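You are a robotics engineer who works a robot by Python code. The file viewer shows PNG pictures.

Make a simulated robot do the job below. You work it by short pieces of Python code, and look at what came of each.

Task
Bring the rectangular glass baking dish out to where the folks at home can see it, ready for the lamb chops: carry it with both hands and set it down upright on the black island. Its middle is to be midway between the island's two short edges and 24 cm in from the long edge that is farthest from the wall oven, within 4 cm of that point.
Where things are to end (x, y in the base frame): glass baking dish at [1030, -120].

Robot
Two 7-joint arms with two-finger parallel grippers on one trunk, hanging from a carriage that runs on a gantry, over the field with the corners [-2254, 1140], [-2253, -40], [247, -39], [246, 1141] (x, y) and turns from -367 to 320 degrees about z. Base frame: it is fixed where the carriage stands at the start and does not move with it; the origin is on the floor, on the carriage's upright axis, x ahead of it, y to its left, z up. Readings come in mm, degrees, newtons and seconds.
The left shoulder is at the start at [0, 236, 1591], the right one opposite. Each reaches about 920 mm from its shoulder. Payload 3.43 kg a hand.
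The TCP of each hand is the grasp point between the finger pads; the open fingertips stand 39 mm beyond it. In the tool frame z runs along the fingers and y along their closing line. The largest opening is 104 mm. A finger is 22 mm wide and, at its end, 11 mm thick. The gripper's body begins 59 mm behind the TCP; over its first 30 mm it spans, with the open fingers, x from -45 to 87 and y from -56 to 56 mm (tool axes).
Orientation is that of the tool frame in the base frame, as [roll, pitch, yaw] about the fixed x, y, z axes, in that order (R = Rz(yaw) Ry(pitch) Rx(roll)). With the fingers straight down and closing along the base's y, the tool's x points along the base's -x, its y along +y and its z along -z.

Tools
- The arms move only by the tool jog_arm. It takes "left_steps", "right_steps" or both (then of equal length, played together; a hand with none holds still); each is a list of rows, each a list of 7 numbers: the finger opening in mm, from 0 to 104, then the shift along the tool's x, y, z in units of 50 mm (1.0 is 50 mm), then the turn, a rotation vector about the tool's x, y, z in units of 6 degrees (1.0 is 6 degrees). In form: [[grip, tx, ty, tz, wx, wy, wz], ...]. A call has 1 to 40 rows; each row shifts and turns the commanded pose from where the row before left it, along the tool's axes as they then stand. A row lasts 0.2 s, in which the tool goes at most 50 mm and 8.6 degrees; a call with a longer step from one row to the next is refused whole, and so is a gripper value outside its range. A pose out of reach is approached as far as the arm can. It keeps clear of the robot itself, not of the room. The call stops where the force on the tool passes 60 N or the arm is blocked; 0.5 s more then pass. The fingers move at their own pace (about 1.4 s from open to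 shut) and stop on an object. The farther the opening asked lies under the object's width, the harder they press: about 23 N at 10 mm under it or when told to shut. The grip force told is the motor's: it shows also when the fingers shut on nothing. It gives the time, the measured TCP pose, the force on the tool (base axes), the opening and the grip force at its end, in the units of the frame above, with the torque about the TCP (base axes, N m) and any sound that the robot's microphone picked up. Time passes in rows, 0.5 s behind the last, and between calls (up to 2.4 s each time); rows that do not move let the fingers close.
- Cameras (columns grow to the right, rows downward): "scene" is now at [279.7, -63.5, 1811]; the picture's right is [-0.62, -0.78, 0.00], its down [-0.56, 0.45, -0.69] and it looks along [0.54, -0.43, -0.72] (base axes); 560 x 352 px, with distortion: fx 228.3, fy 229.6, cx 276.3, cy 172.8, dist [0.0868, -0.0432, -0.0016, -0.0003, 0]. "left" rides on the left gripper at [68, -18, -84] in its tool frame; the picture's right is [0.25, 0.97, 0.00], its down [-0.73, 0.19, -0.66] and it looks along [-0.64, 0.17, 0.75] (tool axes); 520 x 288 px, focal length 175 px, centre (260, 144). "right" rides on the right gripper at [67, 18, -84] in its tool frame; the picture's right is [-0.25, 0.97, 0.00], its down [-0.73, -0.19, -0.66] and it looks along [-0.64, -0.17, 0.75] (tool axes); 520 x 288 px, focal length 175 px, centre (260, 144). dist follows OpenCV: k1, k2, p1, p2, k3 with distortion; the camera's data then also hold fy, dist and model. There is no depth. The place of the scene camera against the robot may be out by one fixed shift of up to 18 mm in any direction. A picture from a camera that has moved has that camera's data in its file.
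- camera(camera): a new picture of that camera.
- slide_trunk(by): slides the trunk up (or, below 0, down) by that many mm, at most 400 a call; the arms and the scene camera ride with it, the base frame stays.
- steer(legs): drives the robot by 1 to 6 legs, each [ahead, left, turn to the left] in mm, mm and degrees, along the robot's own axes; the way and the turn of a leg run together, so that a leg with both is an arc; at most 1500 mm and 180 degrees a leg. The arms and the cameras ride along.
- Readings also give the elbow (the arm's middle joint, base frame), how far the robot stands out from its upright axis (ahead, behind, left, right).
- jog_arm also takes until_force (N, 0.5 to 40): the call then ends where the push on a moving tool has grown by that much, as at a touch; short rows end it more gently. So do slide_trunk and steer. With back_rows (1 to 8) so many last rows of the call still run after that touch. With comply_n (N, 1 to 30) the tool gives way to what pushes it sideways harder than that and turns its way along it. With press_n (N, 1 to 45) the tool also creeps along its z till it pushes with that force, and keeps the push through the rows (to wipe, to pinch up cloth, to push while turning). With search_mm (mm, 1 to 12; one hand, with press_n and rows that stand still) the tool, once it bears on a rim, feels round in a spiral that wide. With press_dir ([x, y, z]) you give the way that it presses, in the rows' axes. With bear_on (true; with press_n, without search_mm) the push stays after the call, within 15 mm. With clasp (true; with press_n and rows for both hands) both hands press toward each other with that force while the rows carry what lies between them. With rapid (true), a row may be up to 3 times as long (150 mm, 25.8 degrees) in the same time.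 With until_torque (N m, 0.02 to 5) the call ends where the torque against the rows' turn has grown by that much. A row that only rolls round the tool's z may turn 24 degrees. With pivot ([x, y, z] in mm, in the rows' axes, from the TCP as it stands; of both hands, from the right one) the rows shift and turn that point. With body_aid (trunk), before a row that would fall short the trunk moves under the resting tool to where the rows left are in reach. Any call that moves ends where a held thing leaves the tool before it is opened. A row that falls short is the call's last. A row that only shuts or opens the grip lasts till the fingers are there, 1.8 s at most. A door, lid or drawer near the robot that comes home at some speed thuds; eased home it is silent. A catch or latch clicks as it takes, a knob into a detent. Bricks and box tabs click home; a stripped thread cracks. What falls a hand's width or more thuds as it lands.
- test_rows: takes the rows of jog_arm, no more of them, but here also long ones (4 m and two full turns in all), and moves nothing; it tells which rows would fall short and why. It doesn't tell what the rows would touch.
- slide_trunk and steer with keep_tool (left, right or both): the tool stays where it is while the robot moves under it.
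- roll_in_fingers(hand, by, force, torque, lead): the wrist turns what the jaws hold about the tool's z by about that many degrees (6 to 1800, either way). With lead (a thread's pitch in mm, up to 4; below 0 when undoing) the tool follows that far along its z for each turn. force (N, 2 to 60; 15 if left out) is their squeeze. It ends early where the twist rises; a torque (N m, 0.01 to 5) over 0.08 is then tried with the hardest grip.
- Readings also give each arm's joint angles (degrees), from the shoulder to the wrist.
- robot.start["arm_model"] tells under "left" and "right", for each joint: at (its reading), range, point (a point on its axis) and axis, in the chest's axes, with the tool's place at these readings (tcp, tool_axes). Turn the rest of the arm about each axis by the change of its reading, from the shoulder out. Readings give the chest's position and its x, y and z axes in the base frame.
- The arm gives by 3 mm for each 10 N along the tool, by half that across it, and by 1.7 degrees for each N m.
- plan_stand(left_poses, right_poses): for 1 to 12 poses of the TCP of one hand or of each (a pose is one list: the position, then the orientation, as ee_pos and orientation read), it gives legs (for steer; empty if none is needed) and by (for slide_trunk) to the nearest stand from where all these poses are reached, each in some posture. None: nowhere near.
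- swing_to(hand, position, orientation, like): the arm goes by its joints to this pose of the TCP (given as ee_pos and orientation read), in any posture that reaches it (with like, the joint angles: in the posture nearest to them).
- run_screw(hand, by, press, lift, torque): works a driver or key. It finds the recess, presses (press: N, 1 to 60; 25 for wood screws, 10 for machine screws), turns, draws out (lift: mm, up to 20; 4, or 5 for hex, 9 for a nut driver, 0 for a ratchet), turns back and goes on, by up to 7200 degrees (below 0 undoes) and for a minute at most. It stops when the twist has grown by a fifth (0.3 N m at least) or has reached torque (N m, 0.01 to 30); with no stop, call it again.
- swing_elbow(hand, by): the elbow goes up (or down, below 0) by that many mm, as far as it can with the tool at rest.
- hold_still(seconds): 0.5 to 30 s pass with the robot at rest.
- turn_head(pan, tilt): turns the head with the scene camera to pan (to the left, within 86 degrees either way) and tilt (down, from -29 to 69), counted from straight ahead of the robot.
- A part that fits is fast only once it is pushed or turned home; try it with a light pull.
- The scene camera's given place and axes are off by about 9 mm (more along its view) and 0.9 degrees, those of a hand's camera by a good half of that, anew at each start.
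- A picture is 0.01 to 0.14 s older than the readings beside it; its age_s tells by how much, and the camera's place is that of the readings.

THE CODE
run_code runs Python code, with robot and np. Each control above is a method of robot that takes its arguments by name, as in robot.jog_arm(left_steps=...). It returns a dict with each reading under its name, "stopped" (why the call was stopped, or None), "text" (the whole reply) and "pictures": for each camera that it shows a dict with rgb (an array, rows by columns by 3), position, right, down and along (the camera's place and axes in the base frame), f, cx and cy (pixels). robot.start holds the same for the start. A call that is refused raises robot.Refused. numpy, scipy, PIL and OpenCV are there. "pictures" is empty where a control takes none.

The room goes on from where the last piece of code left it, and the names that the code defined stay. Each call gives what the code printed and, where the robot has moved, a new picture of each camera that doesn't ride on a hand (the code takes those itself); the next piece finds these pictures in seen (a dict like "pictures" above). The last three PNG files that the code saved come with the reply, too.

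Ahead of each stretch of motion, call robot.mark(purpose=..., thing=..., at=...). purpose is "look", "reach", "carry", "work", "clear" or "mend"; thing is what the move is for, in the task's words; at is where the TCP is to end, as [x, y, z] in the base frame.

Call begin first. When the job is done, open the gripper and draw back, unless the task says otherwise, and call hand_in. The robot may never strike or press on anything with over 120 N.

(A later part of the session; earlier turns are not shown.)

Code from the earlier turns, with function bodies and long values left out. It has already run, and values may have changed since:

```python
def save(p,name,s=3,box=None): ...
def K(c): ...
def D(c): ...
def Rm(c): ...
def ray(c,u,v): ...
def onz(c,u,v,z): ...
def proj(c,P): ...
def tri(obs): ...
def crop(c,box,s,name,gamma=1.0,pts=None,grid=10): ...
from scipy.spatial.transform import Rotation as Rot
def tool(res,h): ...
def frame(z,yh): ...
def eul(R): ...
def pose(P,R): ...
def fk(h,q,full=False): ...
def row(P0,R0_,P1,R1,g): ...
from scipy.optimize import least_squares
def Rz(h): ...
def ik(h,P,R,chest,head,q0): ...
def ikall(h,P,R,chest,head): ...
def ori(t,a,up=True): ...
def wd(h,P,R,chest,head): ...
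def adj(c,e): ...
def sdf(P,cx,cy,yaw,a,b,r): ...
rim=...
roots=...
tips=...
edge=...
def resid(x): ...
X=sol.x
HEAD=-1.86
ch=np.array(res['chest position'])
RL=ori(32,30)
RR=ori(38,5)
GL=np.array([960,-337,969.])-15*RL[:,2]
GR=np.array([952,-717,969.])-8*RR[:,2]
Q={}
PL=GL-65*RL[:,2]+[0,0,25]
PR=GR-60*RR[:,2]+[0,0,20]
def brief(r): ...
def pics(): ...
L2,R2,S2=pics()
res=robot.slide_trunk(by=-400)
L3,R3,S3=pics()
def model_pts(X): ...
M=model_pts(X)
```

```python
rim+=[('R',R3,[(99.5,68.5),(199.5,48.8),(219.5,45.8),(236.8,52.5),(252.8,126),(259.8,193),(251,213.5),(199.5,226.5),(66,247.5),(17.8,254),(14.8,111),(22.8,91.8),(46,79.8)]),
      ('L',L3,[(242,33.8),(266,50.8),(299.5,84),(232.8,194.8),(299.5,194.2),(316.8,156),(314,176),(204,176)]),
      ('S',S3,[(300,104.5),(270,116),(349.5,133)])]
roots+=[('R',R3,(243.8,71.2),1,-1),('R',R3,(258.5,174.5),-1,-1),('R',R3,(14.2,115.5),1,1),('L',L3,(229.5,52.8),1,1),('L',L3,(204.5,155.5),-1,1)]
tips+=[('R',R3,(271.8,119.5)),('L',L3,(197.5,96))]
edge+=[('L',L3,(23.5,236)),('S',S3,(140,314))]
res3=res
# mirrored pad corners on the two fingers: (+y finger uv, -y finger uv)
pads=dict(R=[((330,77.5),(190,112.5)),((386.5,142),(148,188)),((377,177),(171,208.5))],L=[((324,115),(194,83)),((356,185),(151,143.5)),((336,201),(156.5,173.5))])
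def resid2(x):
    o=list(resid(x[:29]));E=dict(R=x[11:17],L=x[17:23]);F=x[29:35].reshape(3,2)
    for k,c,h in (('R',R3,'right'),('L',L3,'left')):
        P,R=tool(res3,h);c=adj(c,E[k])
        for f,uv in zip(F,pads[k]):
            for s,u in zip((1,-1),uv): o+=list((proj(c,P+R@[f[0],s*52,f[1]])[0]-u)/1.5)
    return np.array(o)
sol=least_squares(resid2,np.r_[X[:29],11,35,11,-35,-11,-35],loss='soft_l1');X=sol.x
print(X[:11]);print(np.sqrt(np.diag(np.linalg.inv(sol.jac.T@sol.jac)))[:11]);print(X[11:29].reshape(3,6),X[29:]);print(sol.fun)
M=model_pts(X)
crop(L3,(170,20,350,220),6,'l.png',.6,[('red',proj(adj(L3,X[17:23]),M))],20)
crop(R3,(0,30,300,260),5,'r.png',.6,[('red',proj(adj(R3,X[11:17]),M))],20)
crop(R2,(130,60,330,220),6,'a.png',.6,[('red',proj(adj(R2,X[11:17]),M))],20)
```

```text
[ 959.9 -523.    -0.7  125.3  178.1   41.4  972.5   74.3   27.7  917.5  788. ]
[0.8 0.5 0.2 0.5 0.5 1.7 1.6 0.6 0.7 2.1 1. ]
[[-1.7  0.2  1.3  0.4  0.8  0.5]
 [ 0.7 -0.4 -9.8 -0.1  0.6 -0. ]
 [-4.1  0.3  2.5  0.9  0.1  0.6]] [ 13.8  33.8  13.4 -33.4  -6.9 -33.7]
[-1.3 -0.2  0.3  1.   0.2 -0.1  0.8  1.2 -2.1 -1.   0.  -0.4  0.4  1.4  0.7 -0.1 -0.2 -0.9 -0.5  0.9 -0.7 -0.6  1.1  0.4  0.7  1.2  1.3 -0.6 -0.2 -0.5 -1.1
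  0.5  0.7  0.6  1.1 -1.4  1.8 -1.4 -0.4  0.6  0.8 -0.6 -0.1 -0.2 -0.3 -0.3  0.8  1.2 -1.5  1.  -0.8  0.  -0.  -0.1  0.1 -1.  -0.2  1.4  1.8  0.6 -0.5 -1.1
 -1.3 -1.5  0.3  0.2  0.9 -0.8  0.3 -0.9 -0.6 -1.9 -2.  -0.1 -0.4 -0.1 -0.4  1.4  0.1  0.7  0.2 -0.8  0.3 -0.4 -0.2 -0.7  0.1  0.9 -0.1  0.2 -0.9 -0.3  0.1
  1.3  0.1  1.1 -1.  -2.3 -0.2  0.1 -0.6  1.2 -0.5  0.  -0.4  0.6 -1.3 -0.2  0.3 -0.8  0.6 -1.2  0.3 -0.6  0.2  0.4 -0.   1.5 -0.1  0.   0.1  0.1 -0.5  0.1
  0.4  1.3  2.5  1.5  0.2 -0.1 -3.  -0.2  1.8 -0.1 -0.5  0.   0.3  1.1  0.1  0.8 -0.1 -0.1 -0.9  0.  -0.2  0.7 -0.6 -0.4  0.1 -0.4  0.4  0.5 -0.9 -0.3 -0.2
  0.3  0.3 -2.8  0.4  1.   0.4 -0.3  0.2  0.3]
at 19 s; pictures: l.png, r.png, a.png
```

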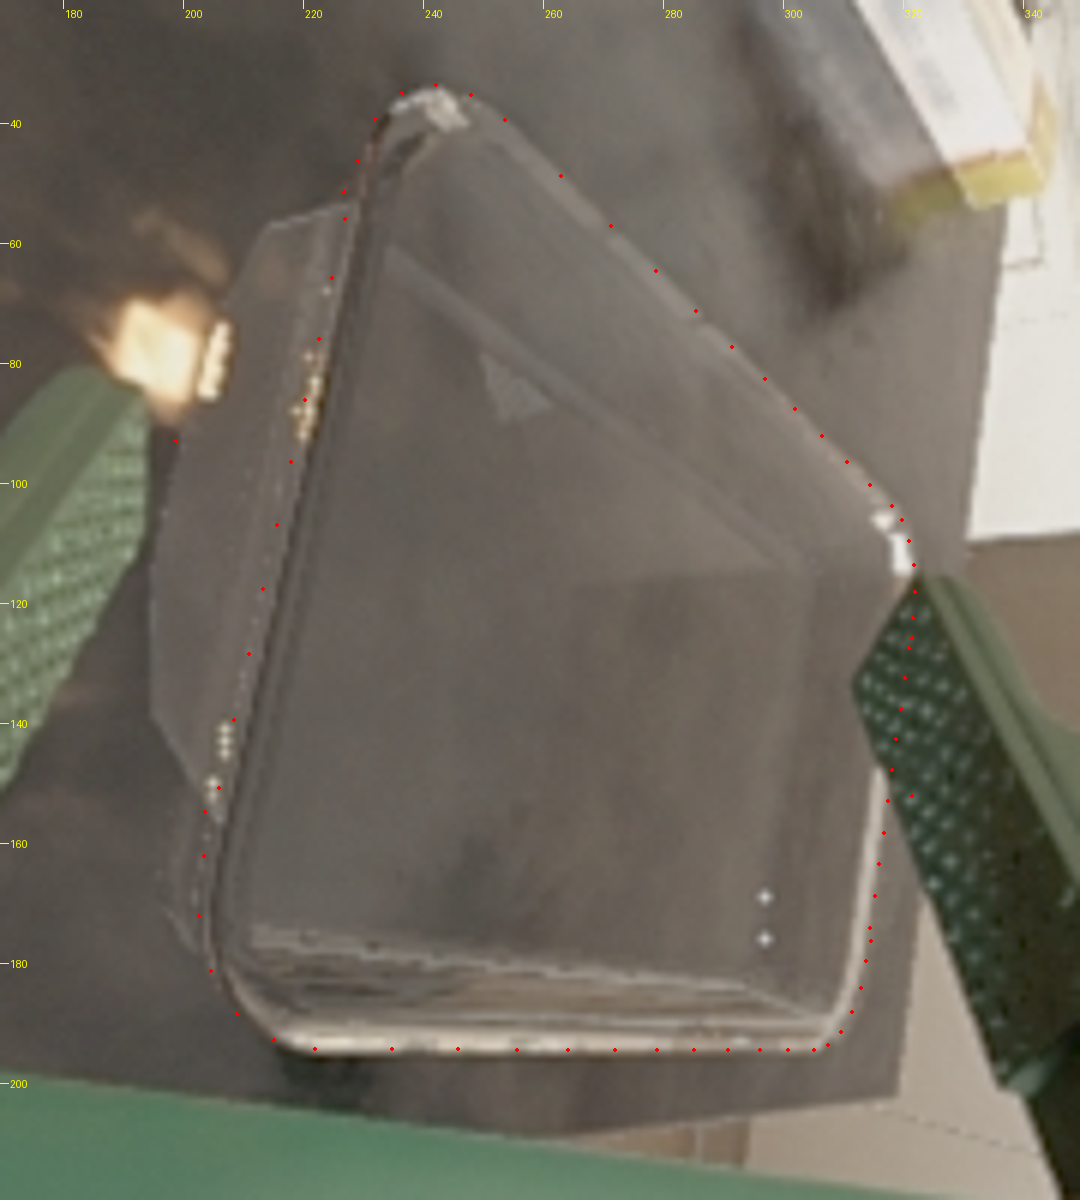

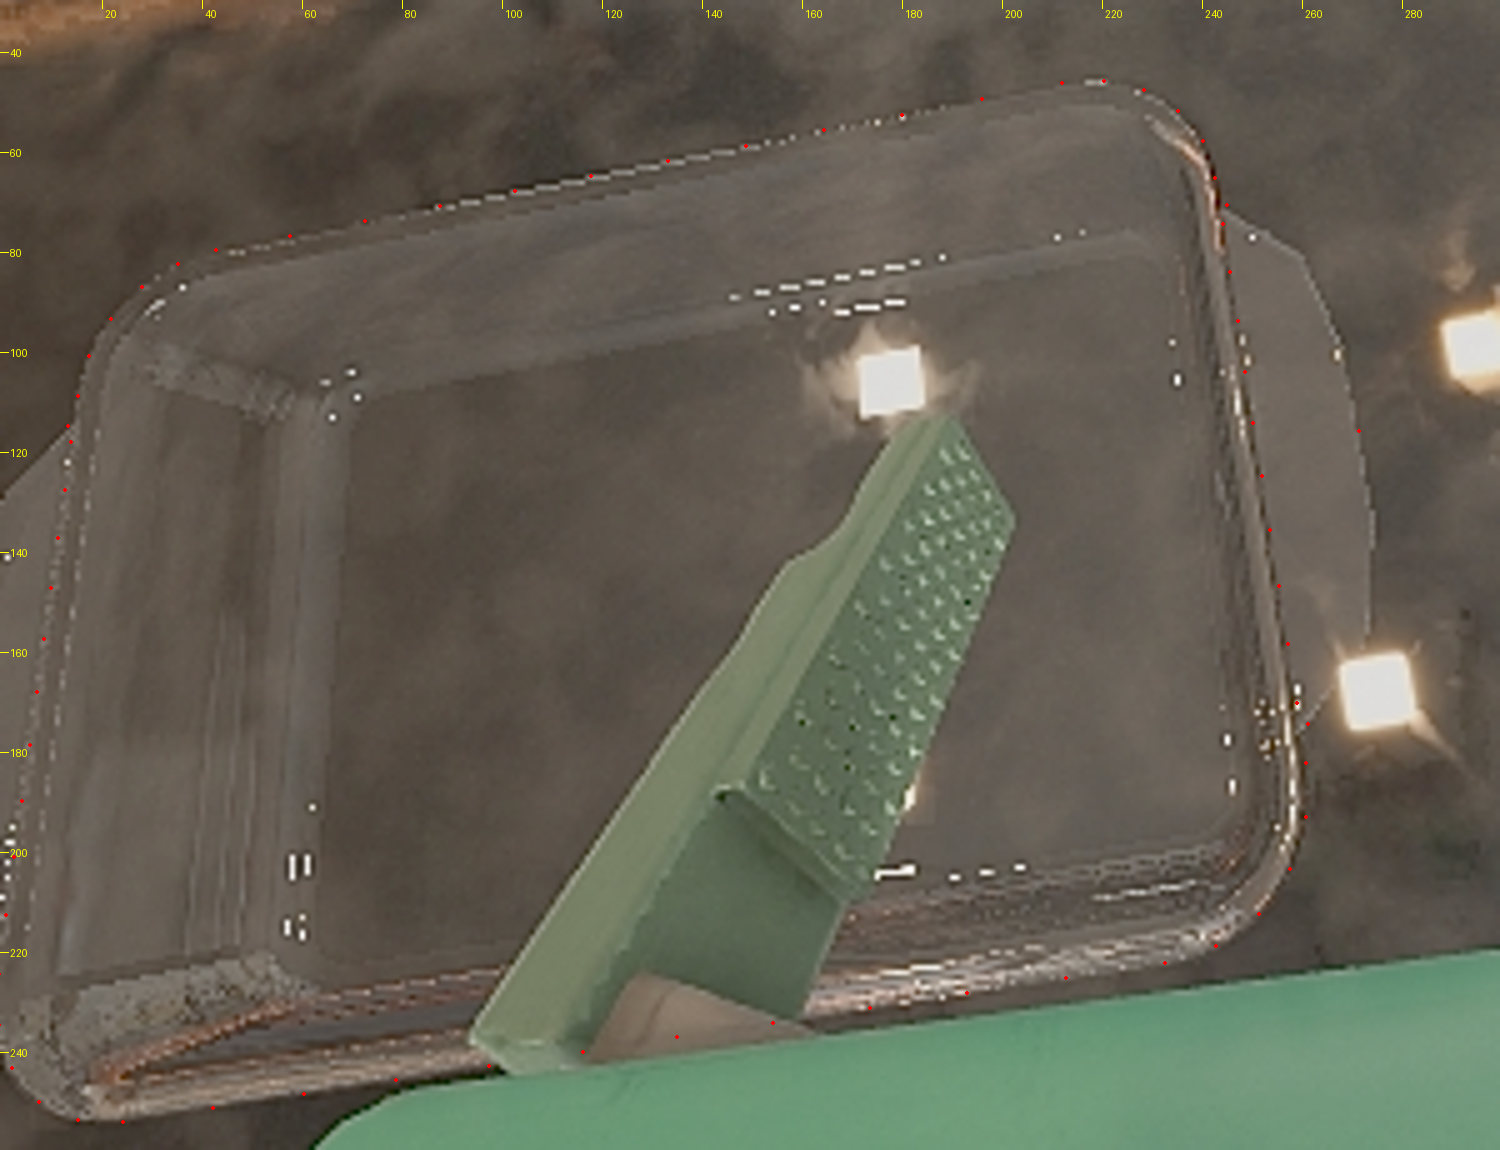

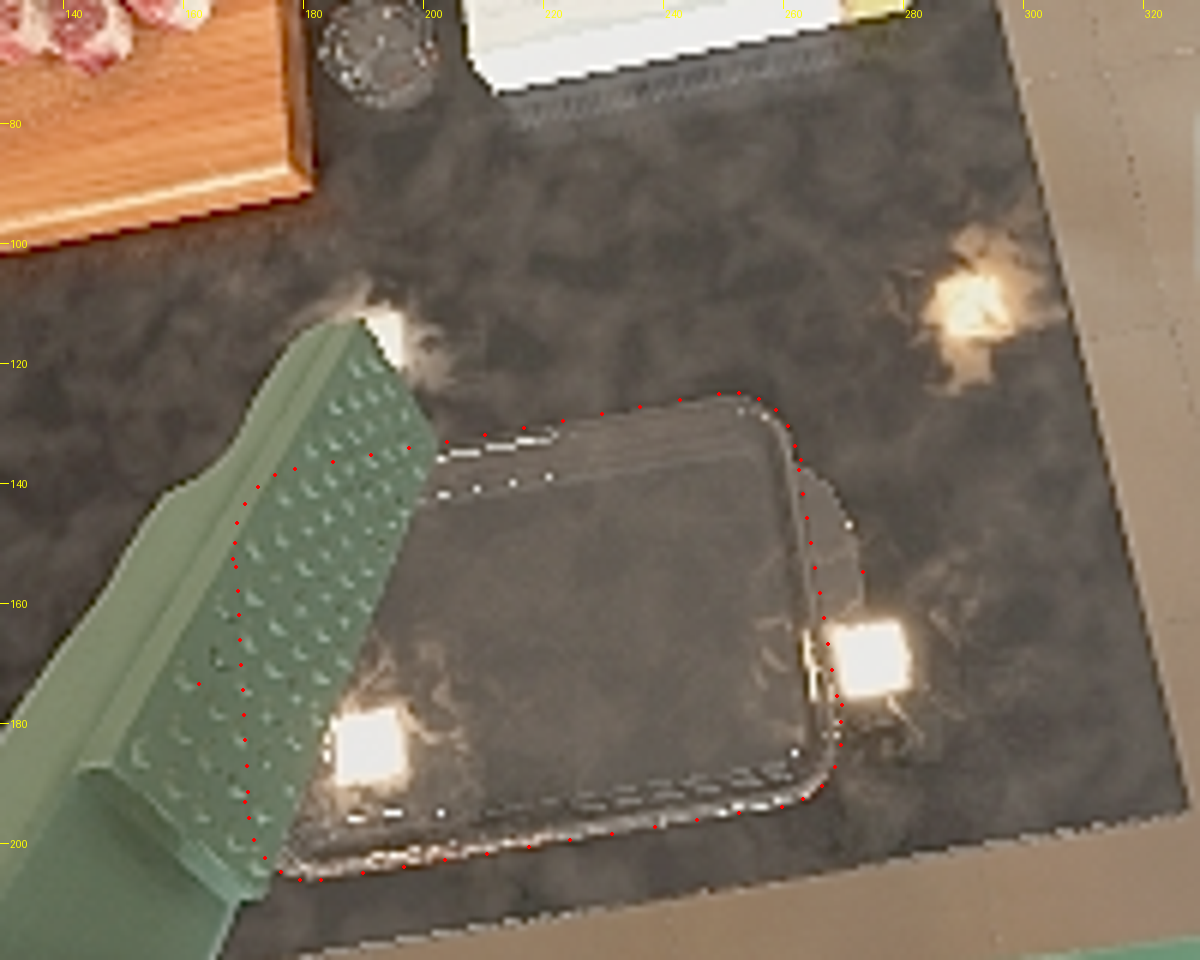

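```python
from scipy.spatial.transform import Slerp
GL=np.array([957,-335,969.])-10*RL[:,2];GR=np.array([942,-706.5,974.])
robot.mark(purpose='reach',thing='glass baking dish',at=[float(v) for v in GL])
res=robot.slide_trunk(by=-65);brief(res)
def ease(s): s=np.clip(s,0,1);return s*s*(3-2*s)
def rows_from(P0,R0_,poses,gs):
    out=[]
    for (P,R),g in zip(poses,gs): out.append([float(v) for v in row(P0,R0_,P,R,g)]);P0,R0_=P,R
    return out
def approach(h,G,RG,g,n=8):
    P0,R0_=tool(res,h);d=RG.T@(G-P0);sl=Slerp([0,1],Rot.from_matrix([R0_,RG]));print(h,d)
    ps=[(P0+RG@(d*[ease(s),ease(2*s),ease(s)]),sl(ease(s)).as_matrix()) for s in np.arange(1,n+1)/n]
    return rows_from(P0,R0_,ps,[g]*n)
al=approach('left',GL,RL,52);ar=approach('right',GR,RR,66)
print(robot.test_rows(left_steps=al,right_steps=ar)['text'])
ch=np.array(res['chest position'])
for d,cy,hd in (([0,0,0],-35,HEAD),([0,0,40],-35,HEAD),([70,403,40],230,HEAD),([70,403,40],250,HEAD),([70,403,0],250,HEAD),([70,403,40],265,HEAD)):
    c=[246,cy,ch[2]]
    print(d,cy,round(wd('left',GL+d,RL,c,hd)),round(wd('right',GR+d,RR,c,hd)),ik('left',GL+d,RL,c,hd,[0,60,-5,60,10,-60,-110])[0],ik('right',GR+d,RR,c,hd,[0,60,-5,60,45,-70,150])[0])
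c=adj(R3,X[11:17]);print('inner',onz(c,247.5,130,972),onz(c,241,130,930),onz(c,52,160,932),onz(c,14,160,972))
```

```text
stopped None clock 20.5
left [902.8, -302.7, 1033.4] [130.5, -35.2, 33.9] F [0.1, -0.7, -0.3] M [-0.02, 0.0, 0.01] g 104.1 0.0 q [-38.2, 61.2, -5.0, 64.1, 11.1, -74.4, -102.1]
right [901.4, -711.2, 1027.1] [169.5, -51.4, 8.2] F [0.2, -0.6, -0.3] M [-0.01, -0.03, -0.03] g 104.0 0.0 q [39.0, 63.3, -2.5, 58.4, 54.9, -89.4, 166.3]
chest [246.5, -35.7, 1125.4] [245.3, -35.5, -1.8]
left [-15.  -15.   77.6]
right [-15.9 -10.6  64.2]
every row is in reach
[0, 0, 0] -35 697 681 [ -37.4   73.2   -5.    32.6    2.   -51.  -105.9] [ 36.3  68.1  -5.   44.9  49.9 -75.6 157.7]
[0, 0, 40] -35 696 681 [ -37.4   76.    -5.    33.7    4.   -55.4 -105.6] [ 36.3  71.5  -5.   44.9  50.4 -79.2 160.8]
[70, 403, 40] 230 680 668 [ -24.6   69.4   -5.    45.9   20.3  -61.3 -120.2] [ 23.2  59.9  14.3  38.2  38.5 -74.7 172. ]
[70, 403, 40] 250 689 677 [ -26.1   72.7   -5.    39.7   17.7  -57.8 -119.7] [ 24.7  70.1  -5.   47.4  40.  -75.2 170.7]
[70, 403, 0] 250 690 677 [ -26.1   69.8   -5.    38.9   16.6  -53.4 -121.2] [ 24.7  66.7  -5.   47.4  39.2 -71.3 168.1]
[70, 403, 40] 265 696 684 [ -27.2   76.    -5.    33.6   15.5  -54.4 -119.4] [ 25.9  72.4  -5.   43.1  40.6 -73.4 168.2]
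inner [ 944.3 -694.   972. ] [ 959.1 -679.5  930. ] [ 967.5 -359.1  932. ] [ 964.2 -353.7  972. ]
at 21 s; pictures: scene
```

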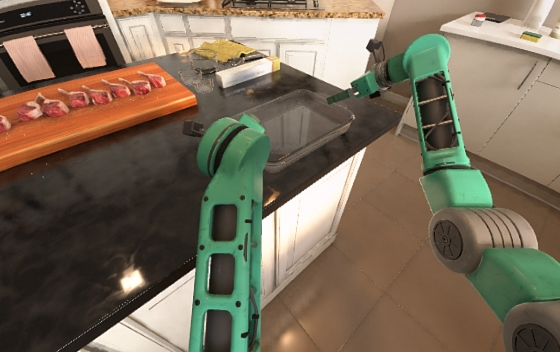

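```python
res=robot.jog_arm(left_steps=al,right_steps=ar);brief(res);print(GL,GR)
L4,R4,S4=pics()
def show(L,R,S,M=None):
    for c,e,n,b in ((L,X[17:23],'l.png',(0,0,520,288)),(R,X[11:17],'r.png',(0,0,520,288)),(S,X[23:29],'a.png',(0,0,560,352))):
        crop(c,b,3,n,.65,None if M is None else [('red',proj(adj(c,e),M))],20)
show(L4,R4,S4,M)
```

```text
stopped None clock 23.0
left [949.4, -332.0, 972.0] [129.9, -34.8, 34.3] F [-0.2, 0.4, 1.0] M [0.03, 0.01, 0.02] g 52.0 0.1 q [-37.4, 75.6, -12.1, 37.9, 2.5, -51.4, -105.8]
right [939.4, -707.3, 973.0] [170.3, -51.0, 7.7] F [-0.2, -0.7, 0.2] M [-0.01, 0.0, -0.01] g 66.0 0.0 q [36.5, 68.7, -7.0, 46.5, 50.1, -76.3, 158.1]
chest [246.1, -35.4, 1125.3] [245.3, -35.4, -1.8]
[ 949.7 -330.8  974.3] [ 942.  -706.5  974. ]
at 23 s; pictures: scene, l.png, r.png, a.png
```

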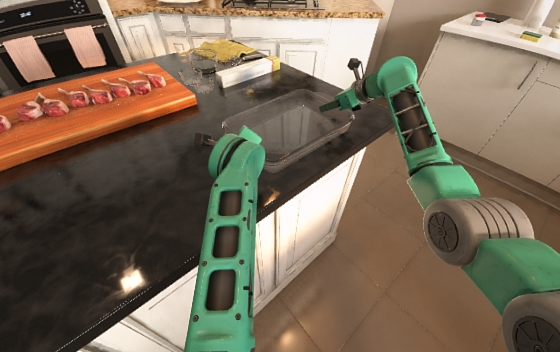

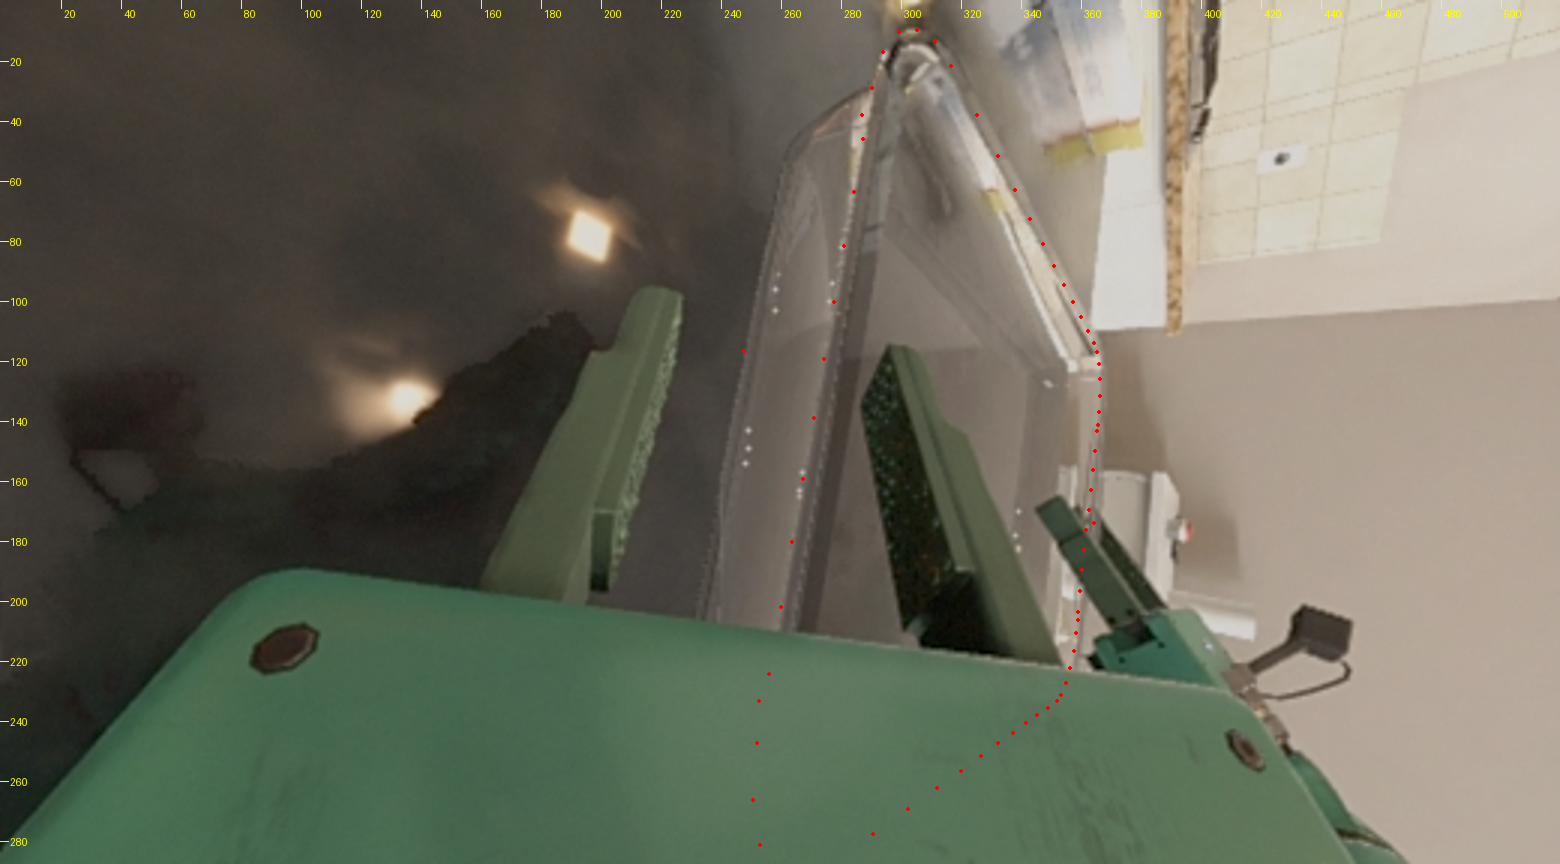

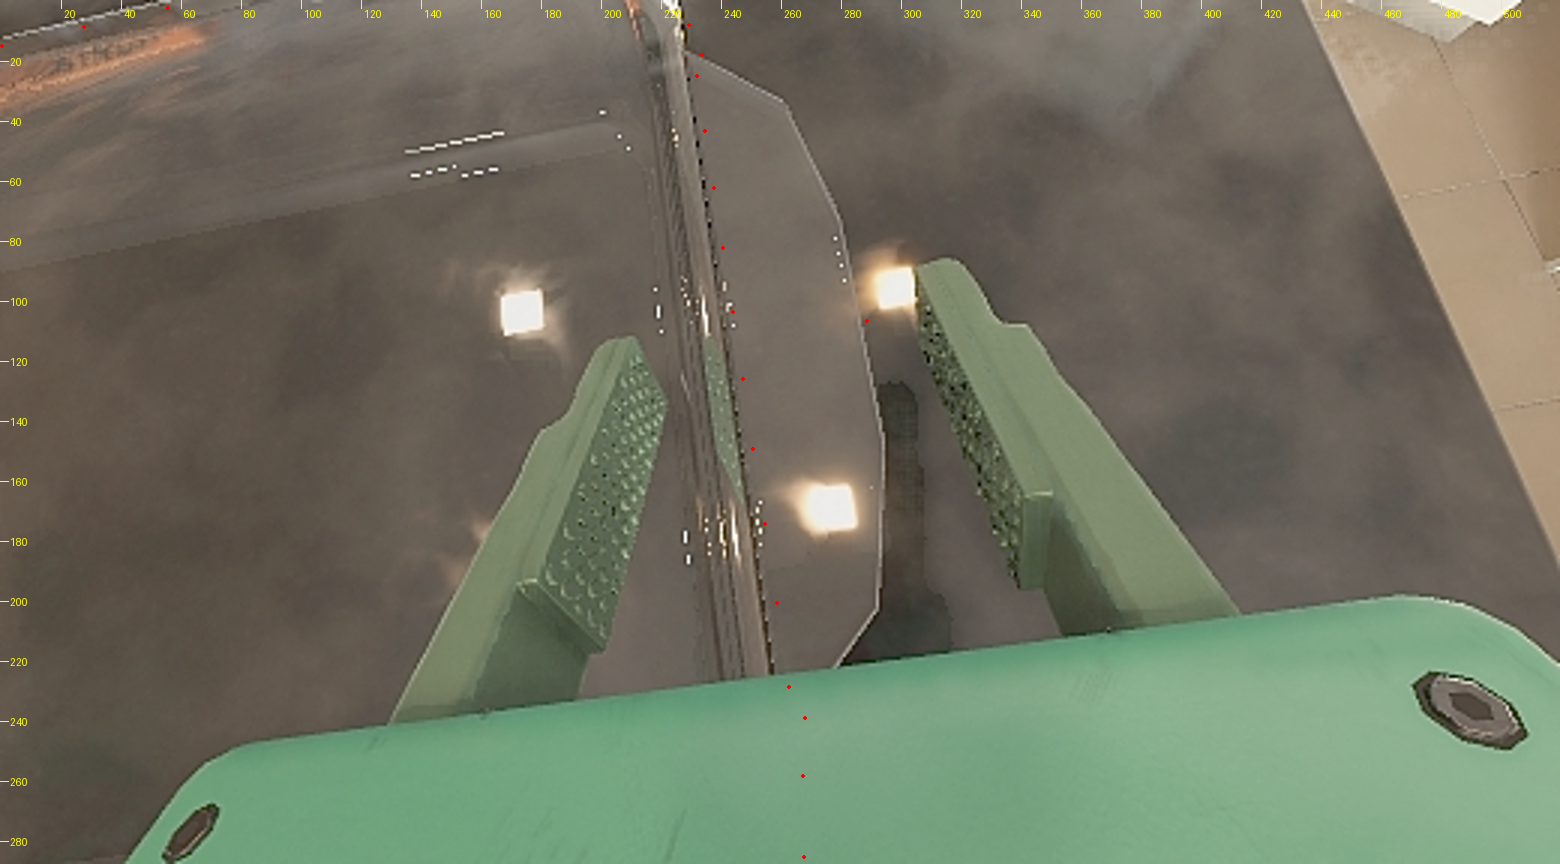

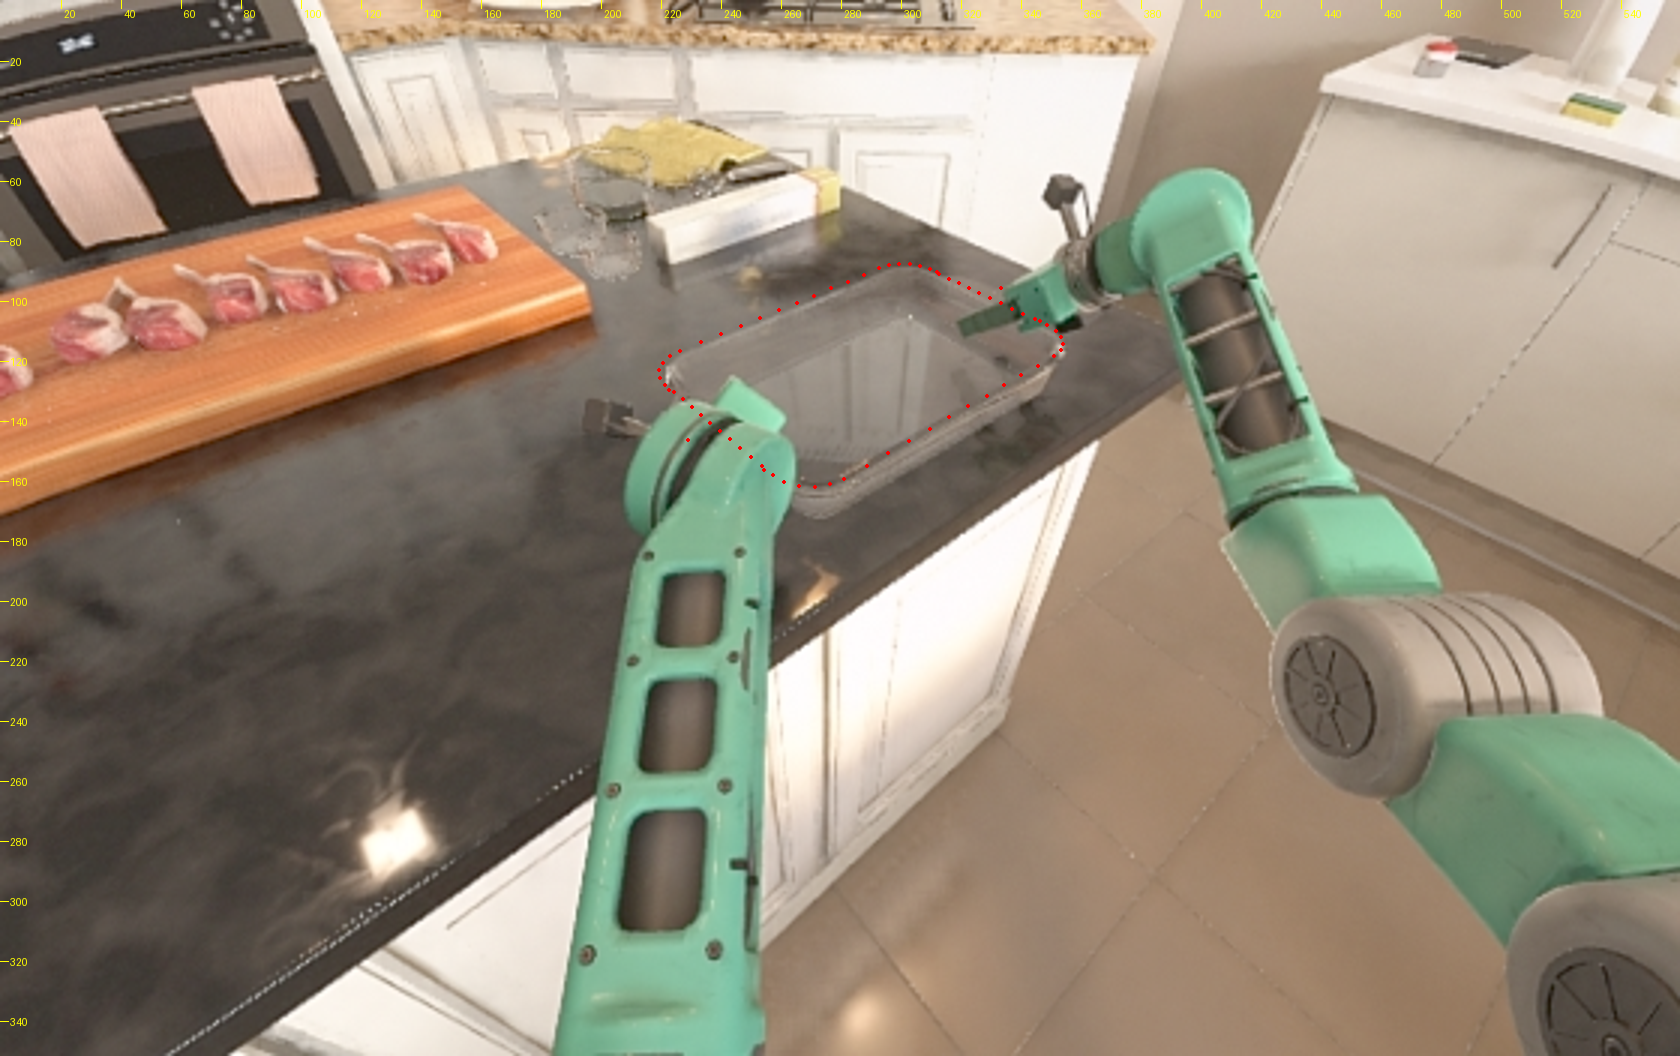

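```python
hold=[0,0,0,0,0,0,0]
res=robot.jog_arm(left_steps=[[0,0,3.3/50,1/50,0,0,0]]+[hold]*4,right_steps=[[0,1.5/50,-3/50,1/50,0,0,0]]+[hold]*4);brief(res)
grasp=res
L5,R5,S5=pics();show(L5,R5,S5,M)
```

```text
stopped None clock 24.5
left [949.4, -336.1, 974.4] [129.5, -34.8, 34.2] F [-1.9, -2.0, 0.1] M [-0.16, -0.14, -0.07] g 32.1 23.1 q [-37.6, 76.9, -12.3, 35.9, 2.0, -50.0, -106.0]
right [941.6, -705.2, 971.7] [170.9, -51.3, 7.2] F [2.5, -2.1, 0.6] M [0.26, 0.14, 0.07] g 43.4 22.2 q [36.4, 68.5, -6.9, 46.6, 50.4, -76.2, 158.5]
chest [246.0, -35.8, 1125.3] [245.3, -35.5, -1.8]
at 25 s; pictures: scene, l.png, r.png, a.png
```

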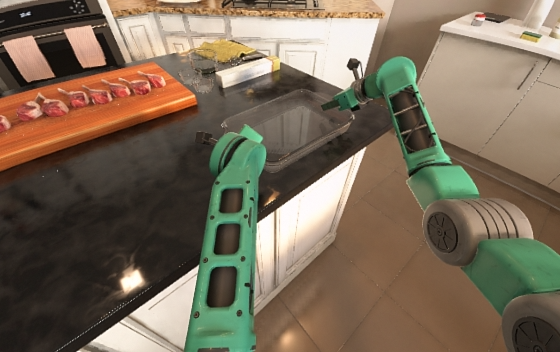

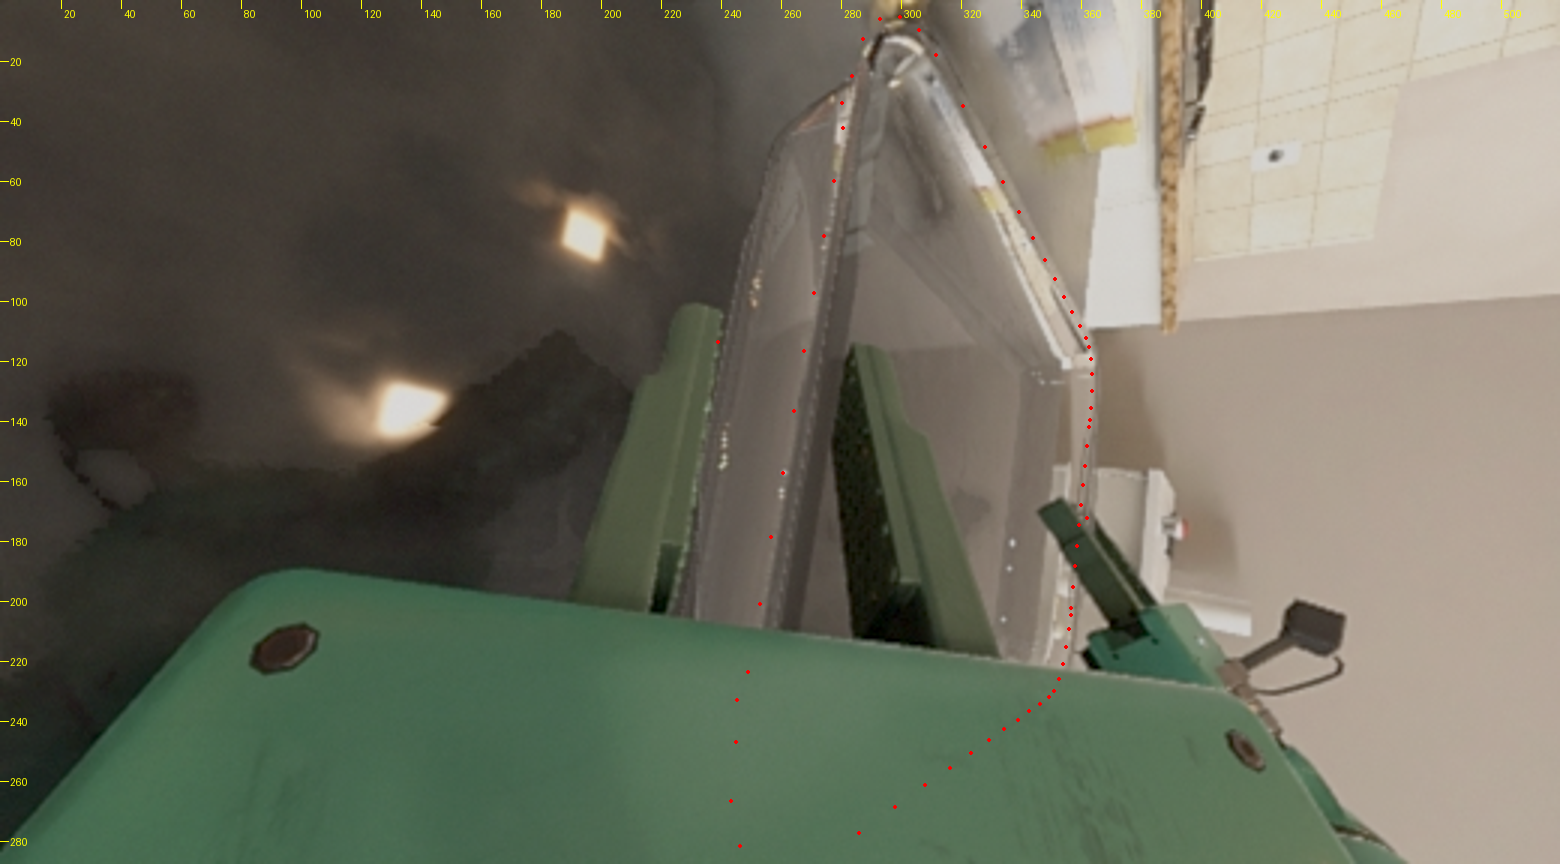

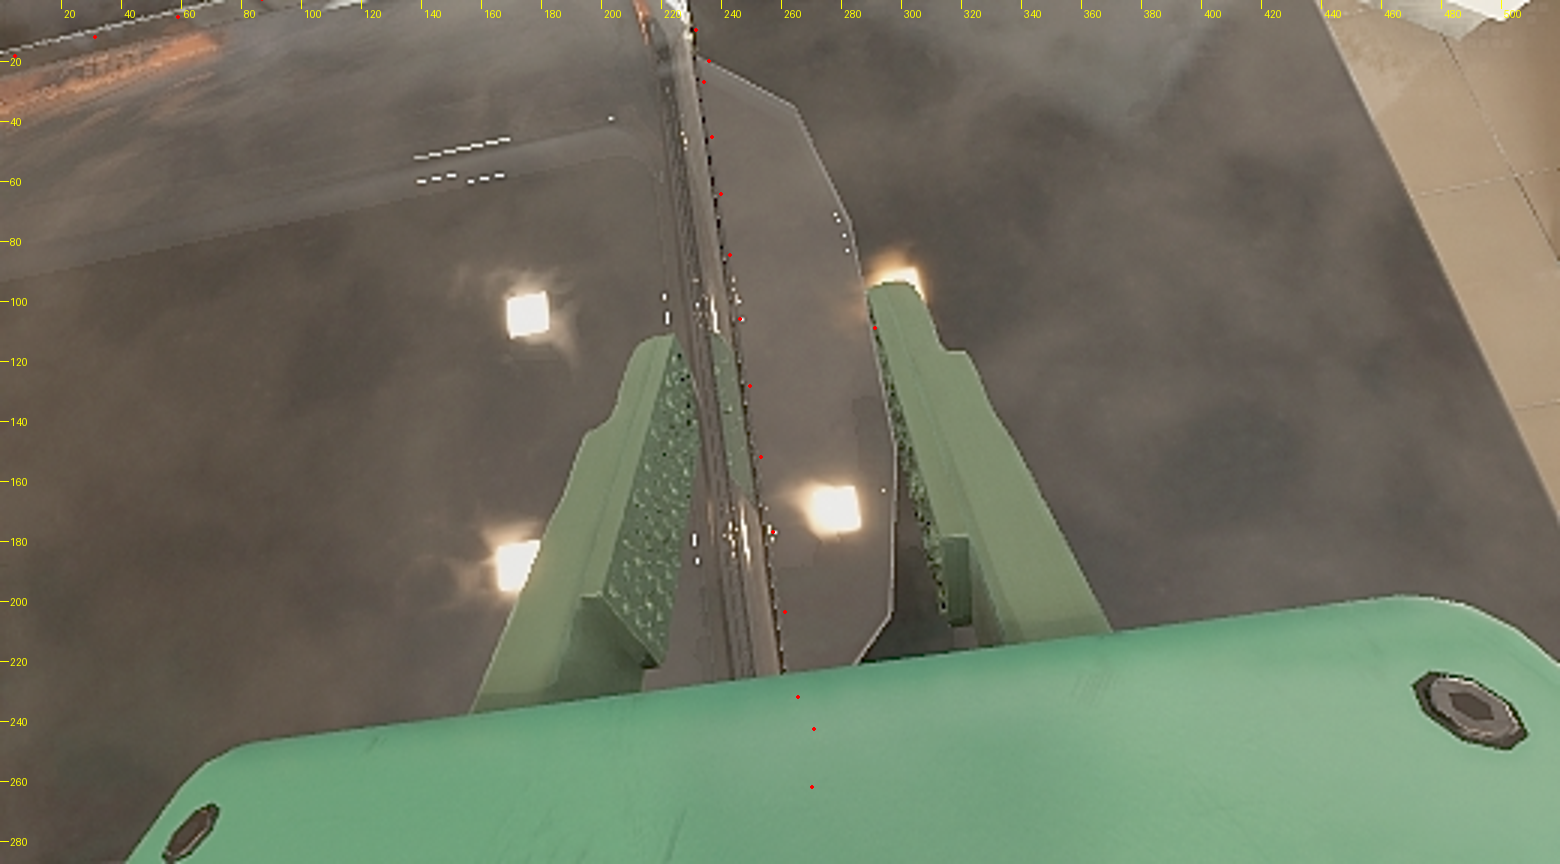

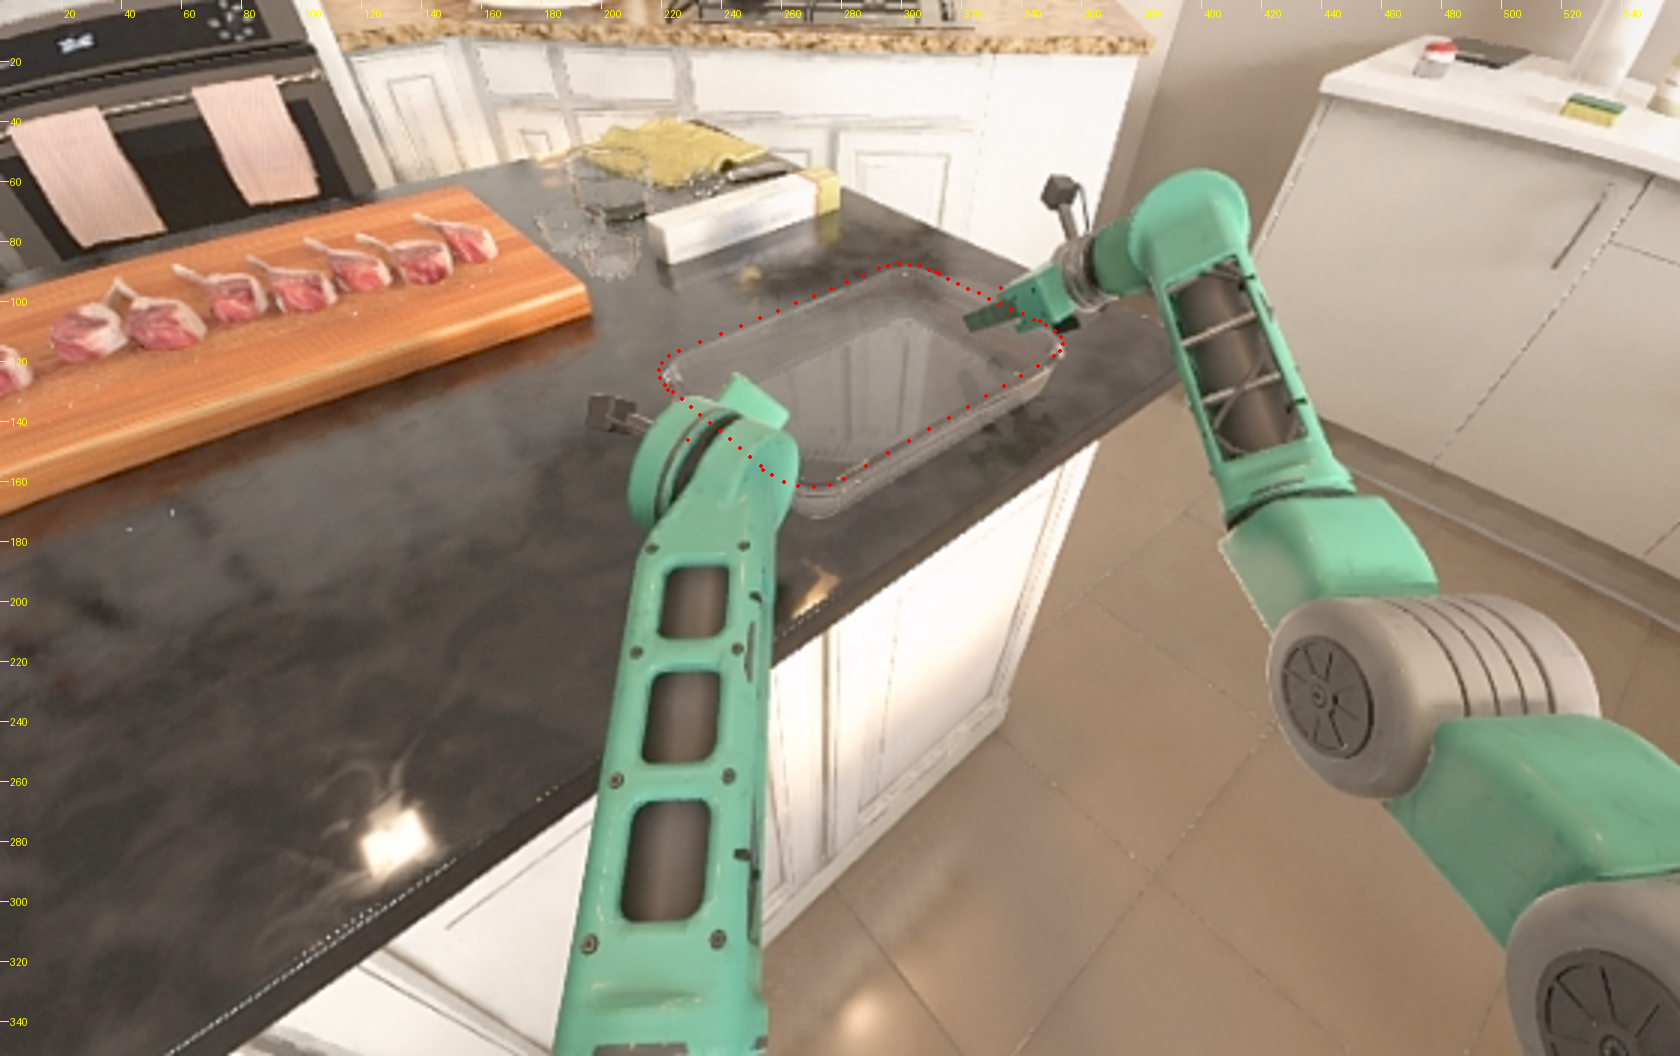

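```python
RLc=Rot.from_euler('xyz',[129.9,-34.8,34.3],degrees=True).as_matrix();RRc=Rot.from_euler('xyz',[170.3,-51.0,7.7],degrees=True).as_matrix()
def both(path,gl=0,gr=0):
    path=np.vstack([[0,0,0],path]);d=np.diff(path,axis=0)
    return dict(left_steps=[[gl]+[float(v) for v in RLc.T@x/50]+[0,0,0] for x in d],right_steps=[[gr]+[float(v) for v in RRc.T@x/50]+[0,0,0] for x in d])
DELTA=np.array([1030-960.5,-120+523.5,0])
robot.mark(purpose='carry',thing='glass baking dish',at=[float(v) for v in np.array(grasp['left_ee_pos'])+DELTA])
st=both([[0,0,55*ease(s)] for s in np.arange(1,8)/7])
t=robot.test_rows(**st)['text'];print(t)
if t.startswith('every'):
    res=robot.jog_arm(**st);brief(res);print(res['text'][-200:])
    L6,R6,S6=pics();show(L6,R6,S6,M+[0,0,53])
```

```text
every row is in reach
stopped stopped in row 7 (right hand): the held thing left the tool; the commanded pose is now the measured one clock 27.1
left [949.0, -333.4, 1027.7] [129.8, -34.7, 34.2] F [-1.3, 3.2, 0.0] M [-0.21, -0.02, -0.02] g 17.4 22.6 q [-37.5, 79.6, -10.0, 35.8, 4.5, -56.0, -105.3]
right [939.5, -703.2, 1027.7] [170.2, -51.3, 7.6] F [-0.7, 0.1, -0.1] M [-0.02, -0.02, 0.02] g 0.0 13.7 q [36.2, 71.6, -4.3, 45.9, 50.8, -81.2, 162.7]
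chest [245.2, -34.8, 1125.3] [245.3, -35.4, -1.8]
.0325, -0.0005], [0.0325, 0.9995, 0.0006], [0.0005, -0.0006, 1.0]]
head pan, tilt: [-38.5, 46.1]
stopped in row 7 (right hand): the held thing left the tool; the commanded pose is now the measured one
at 27 s; pictures: scene, l.png, r.png, a.png
```

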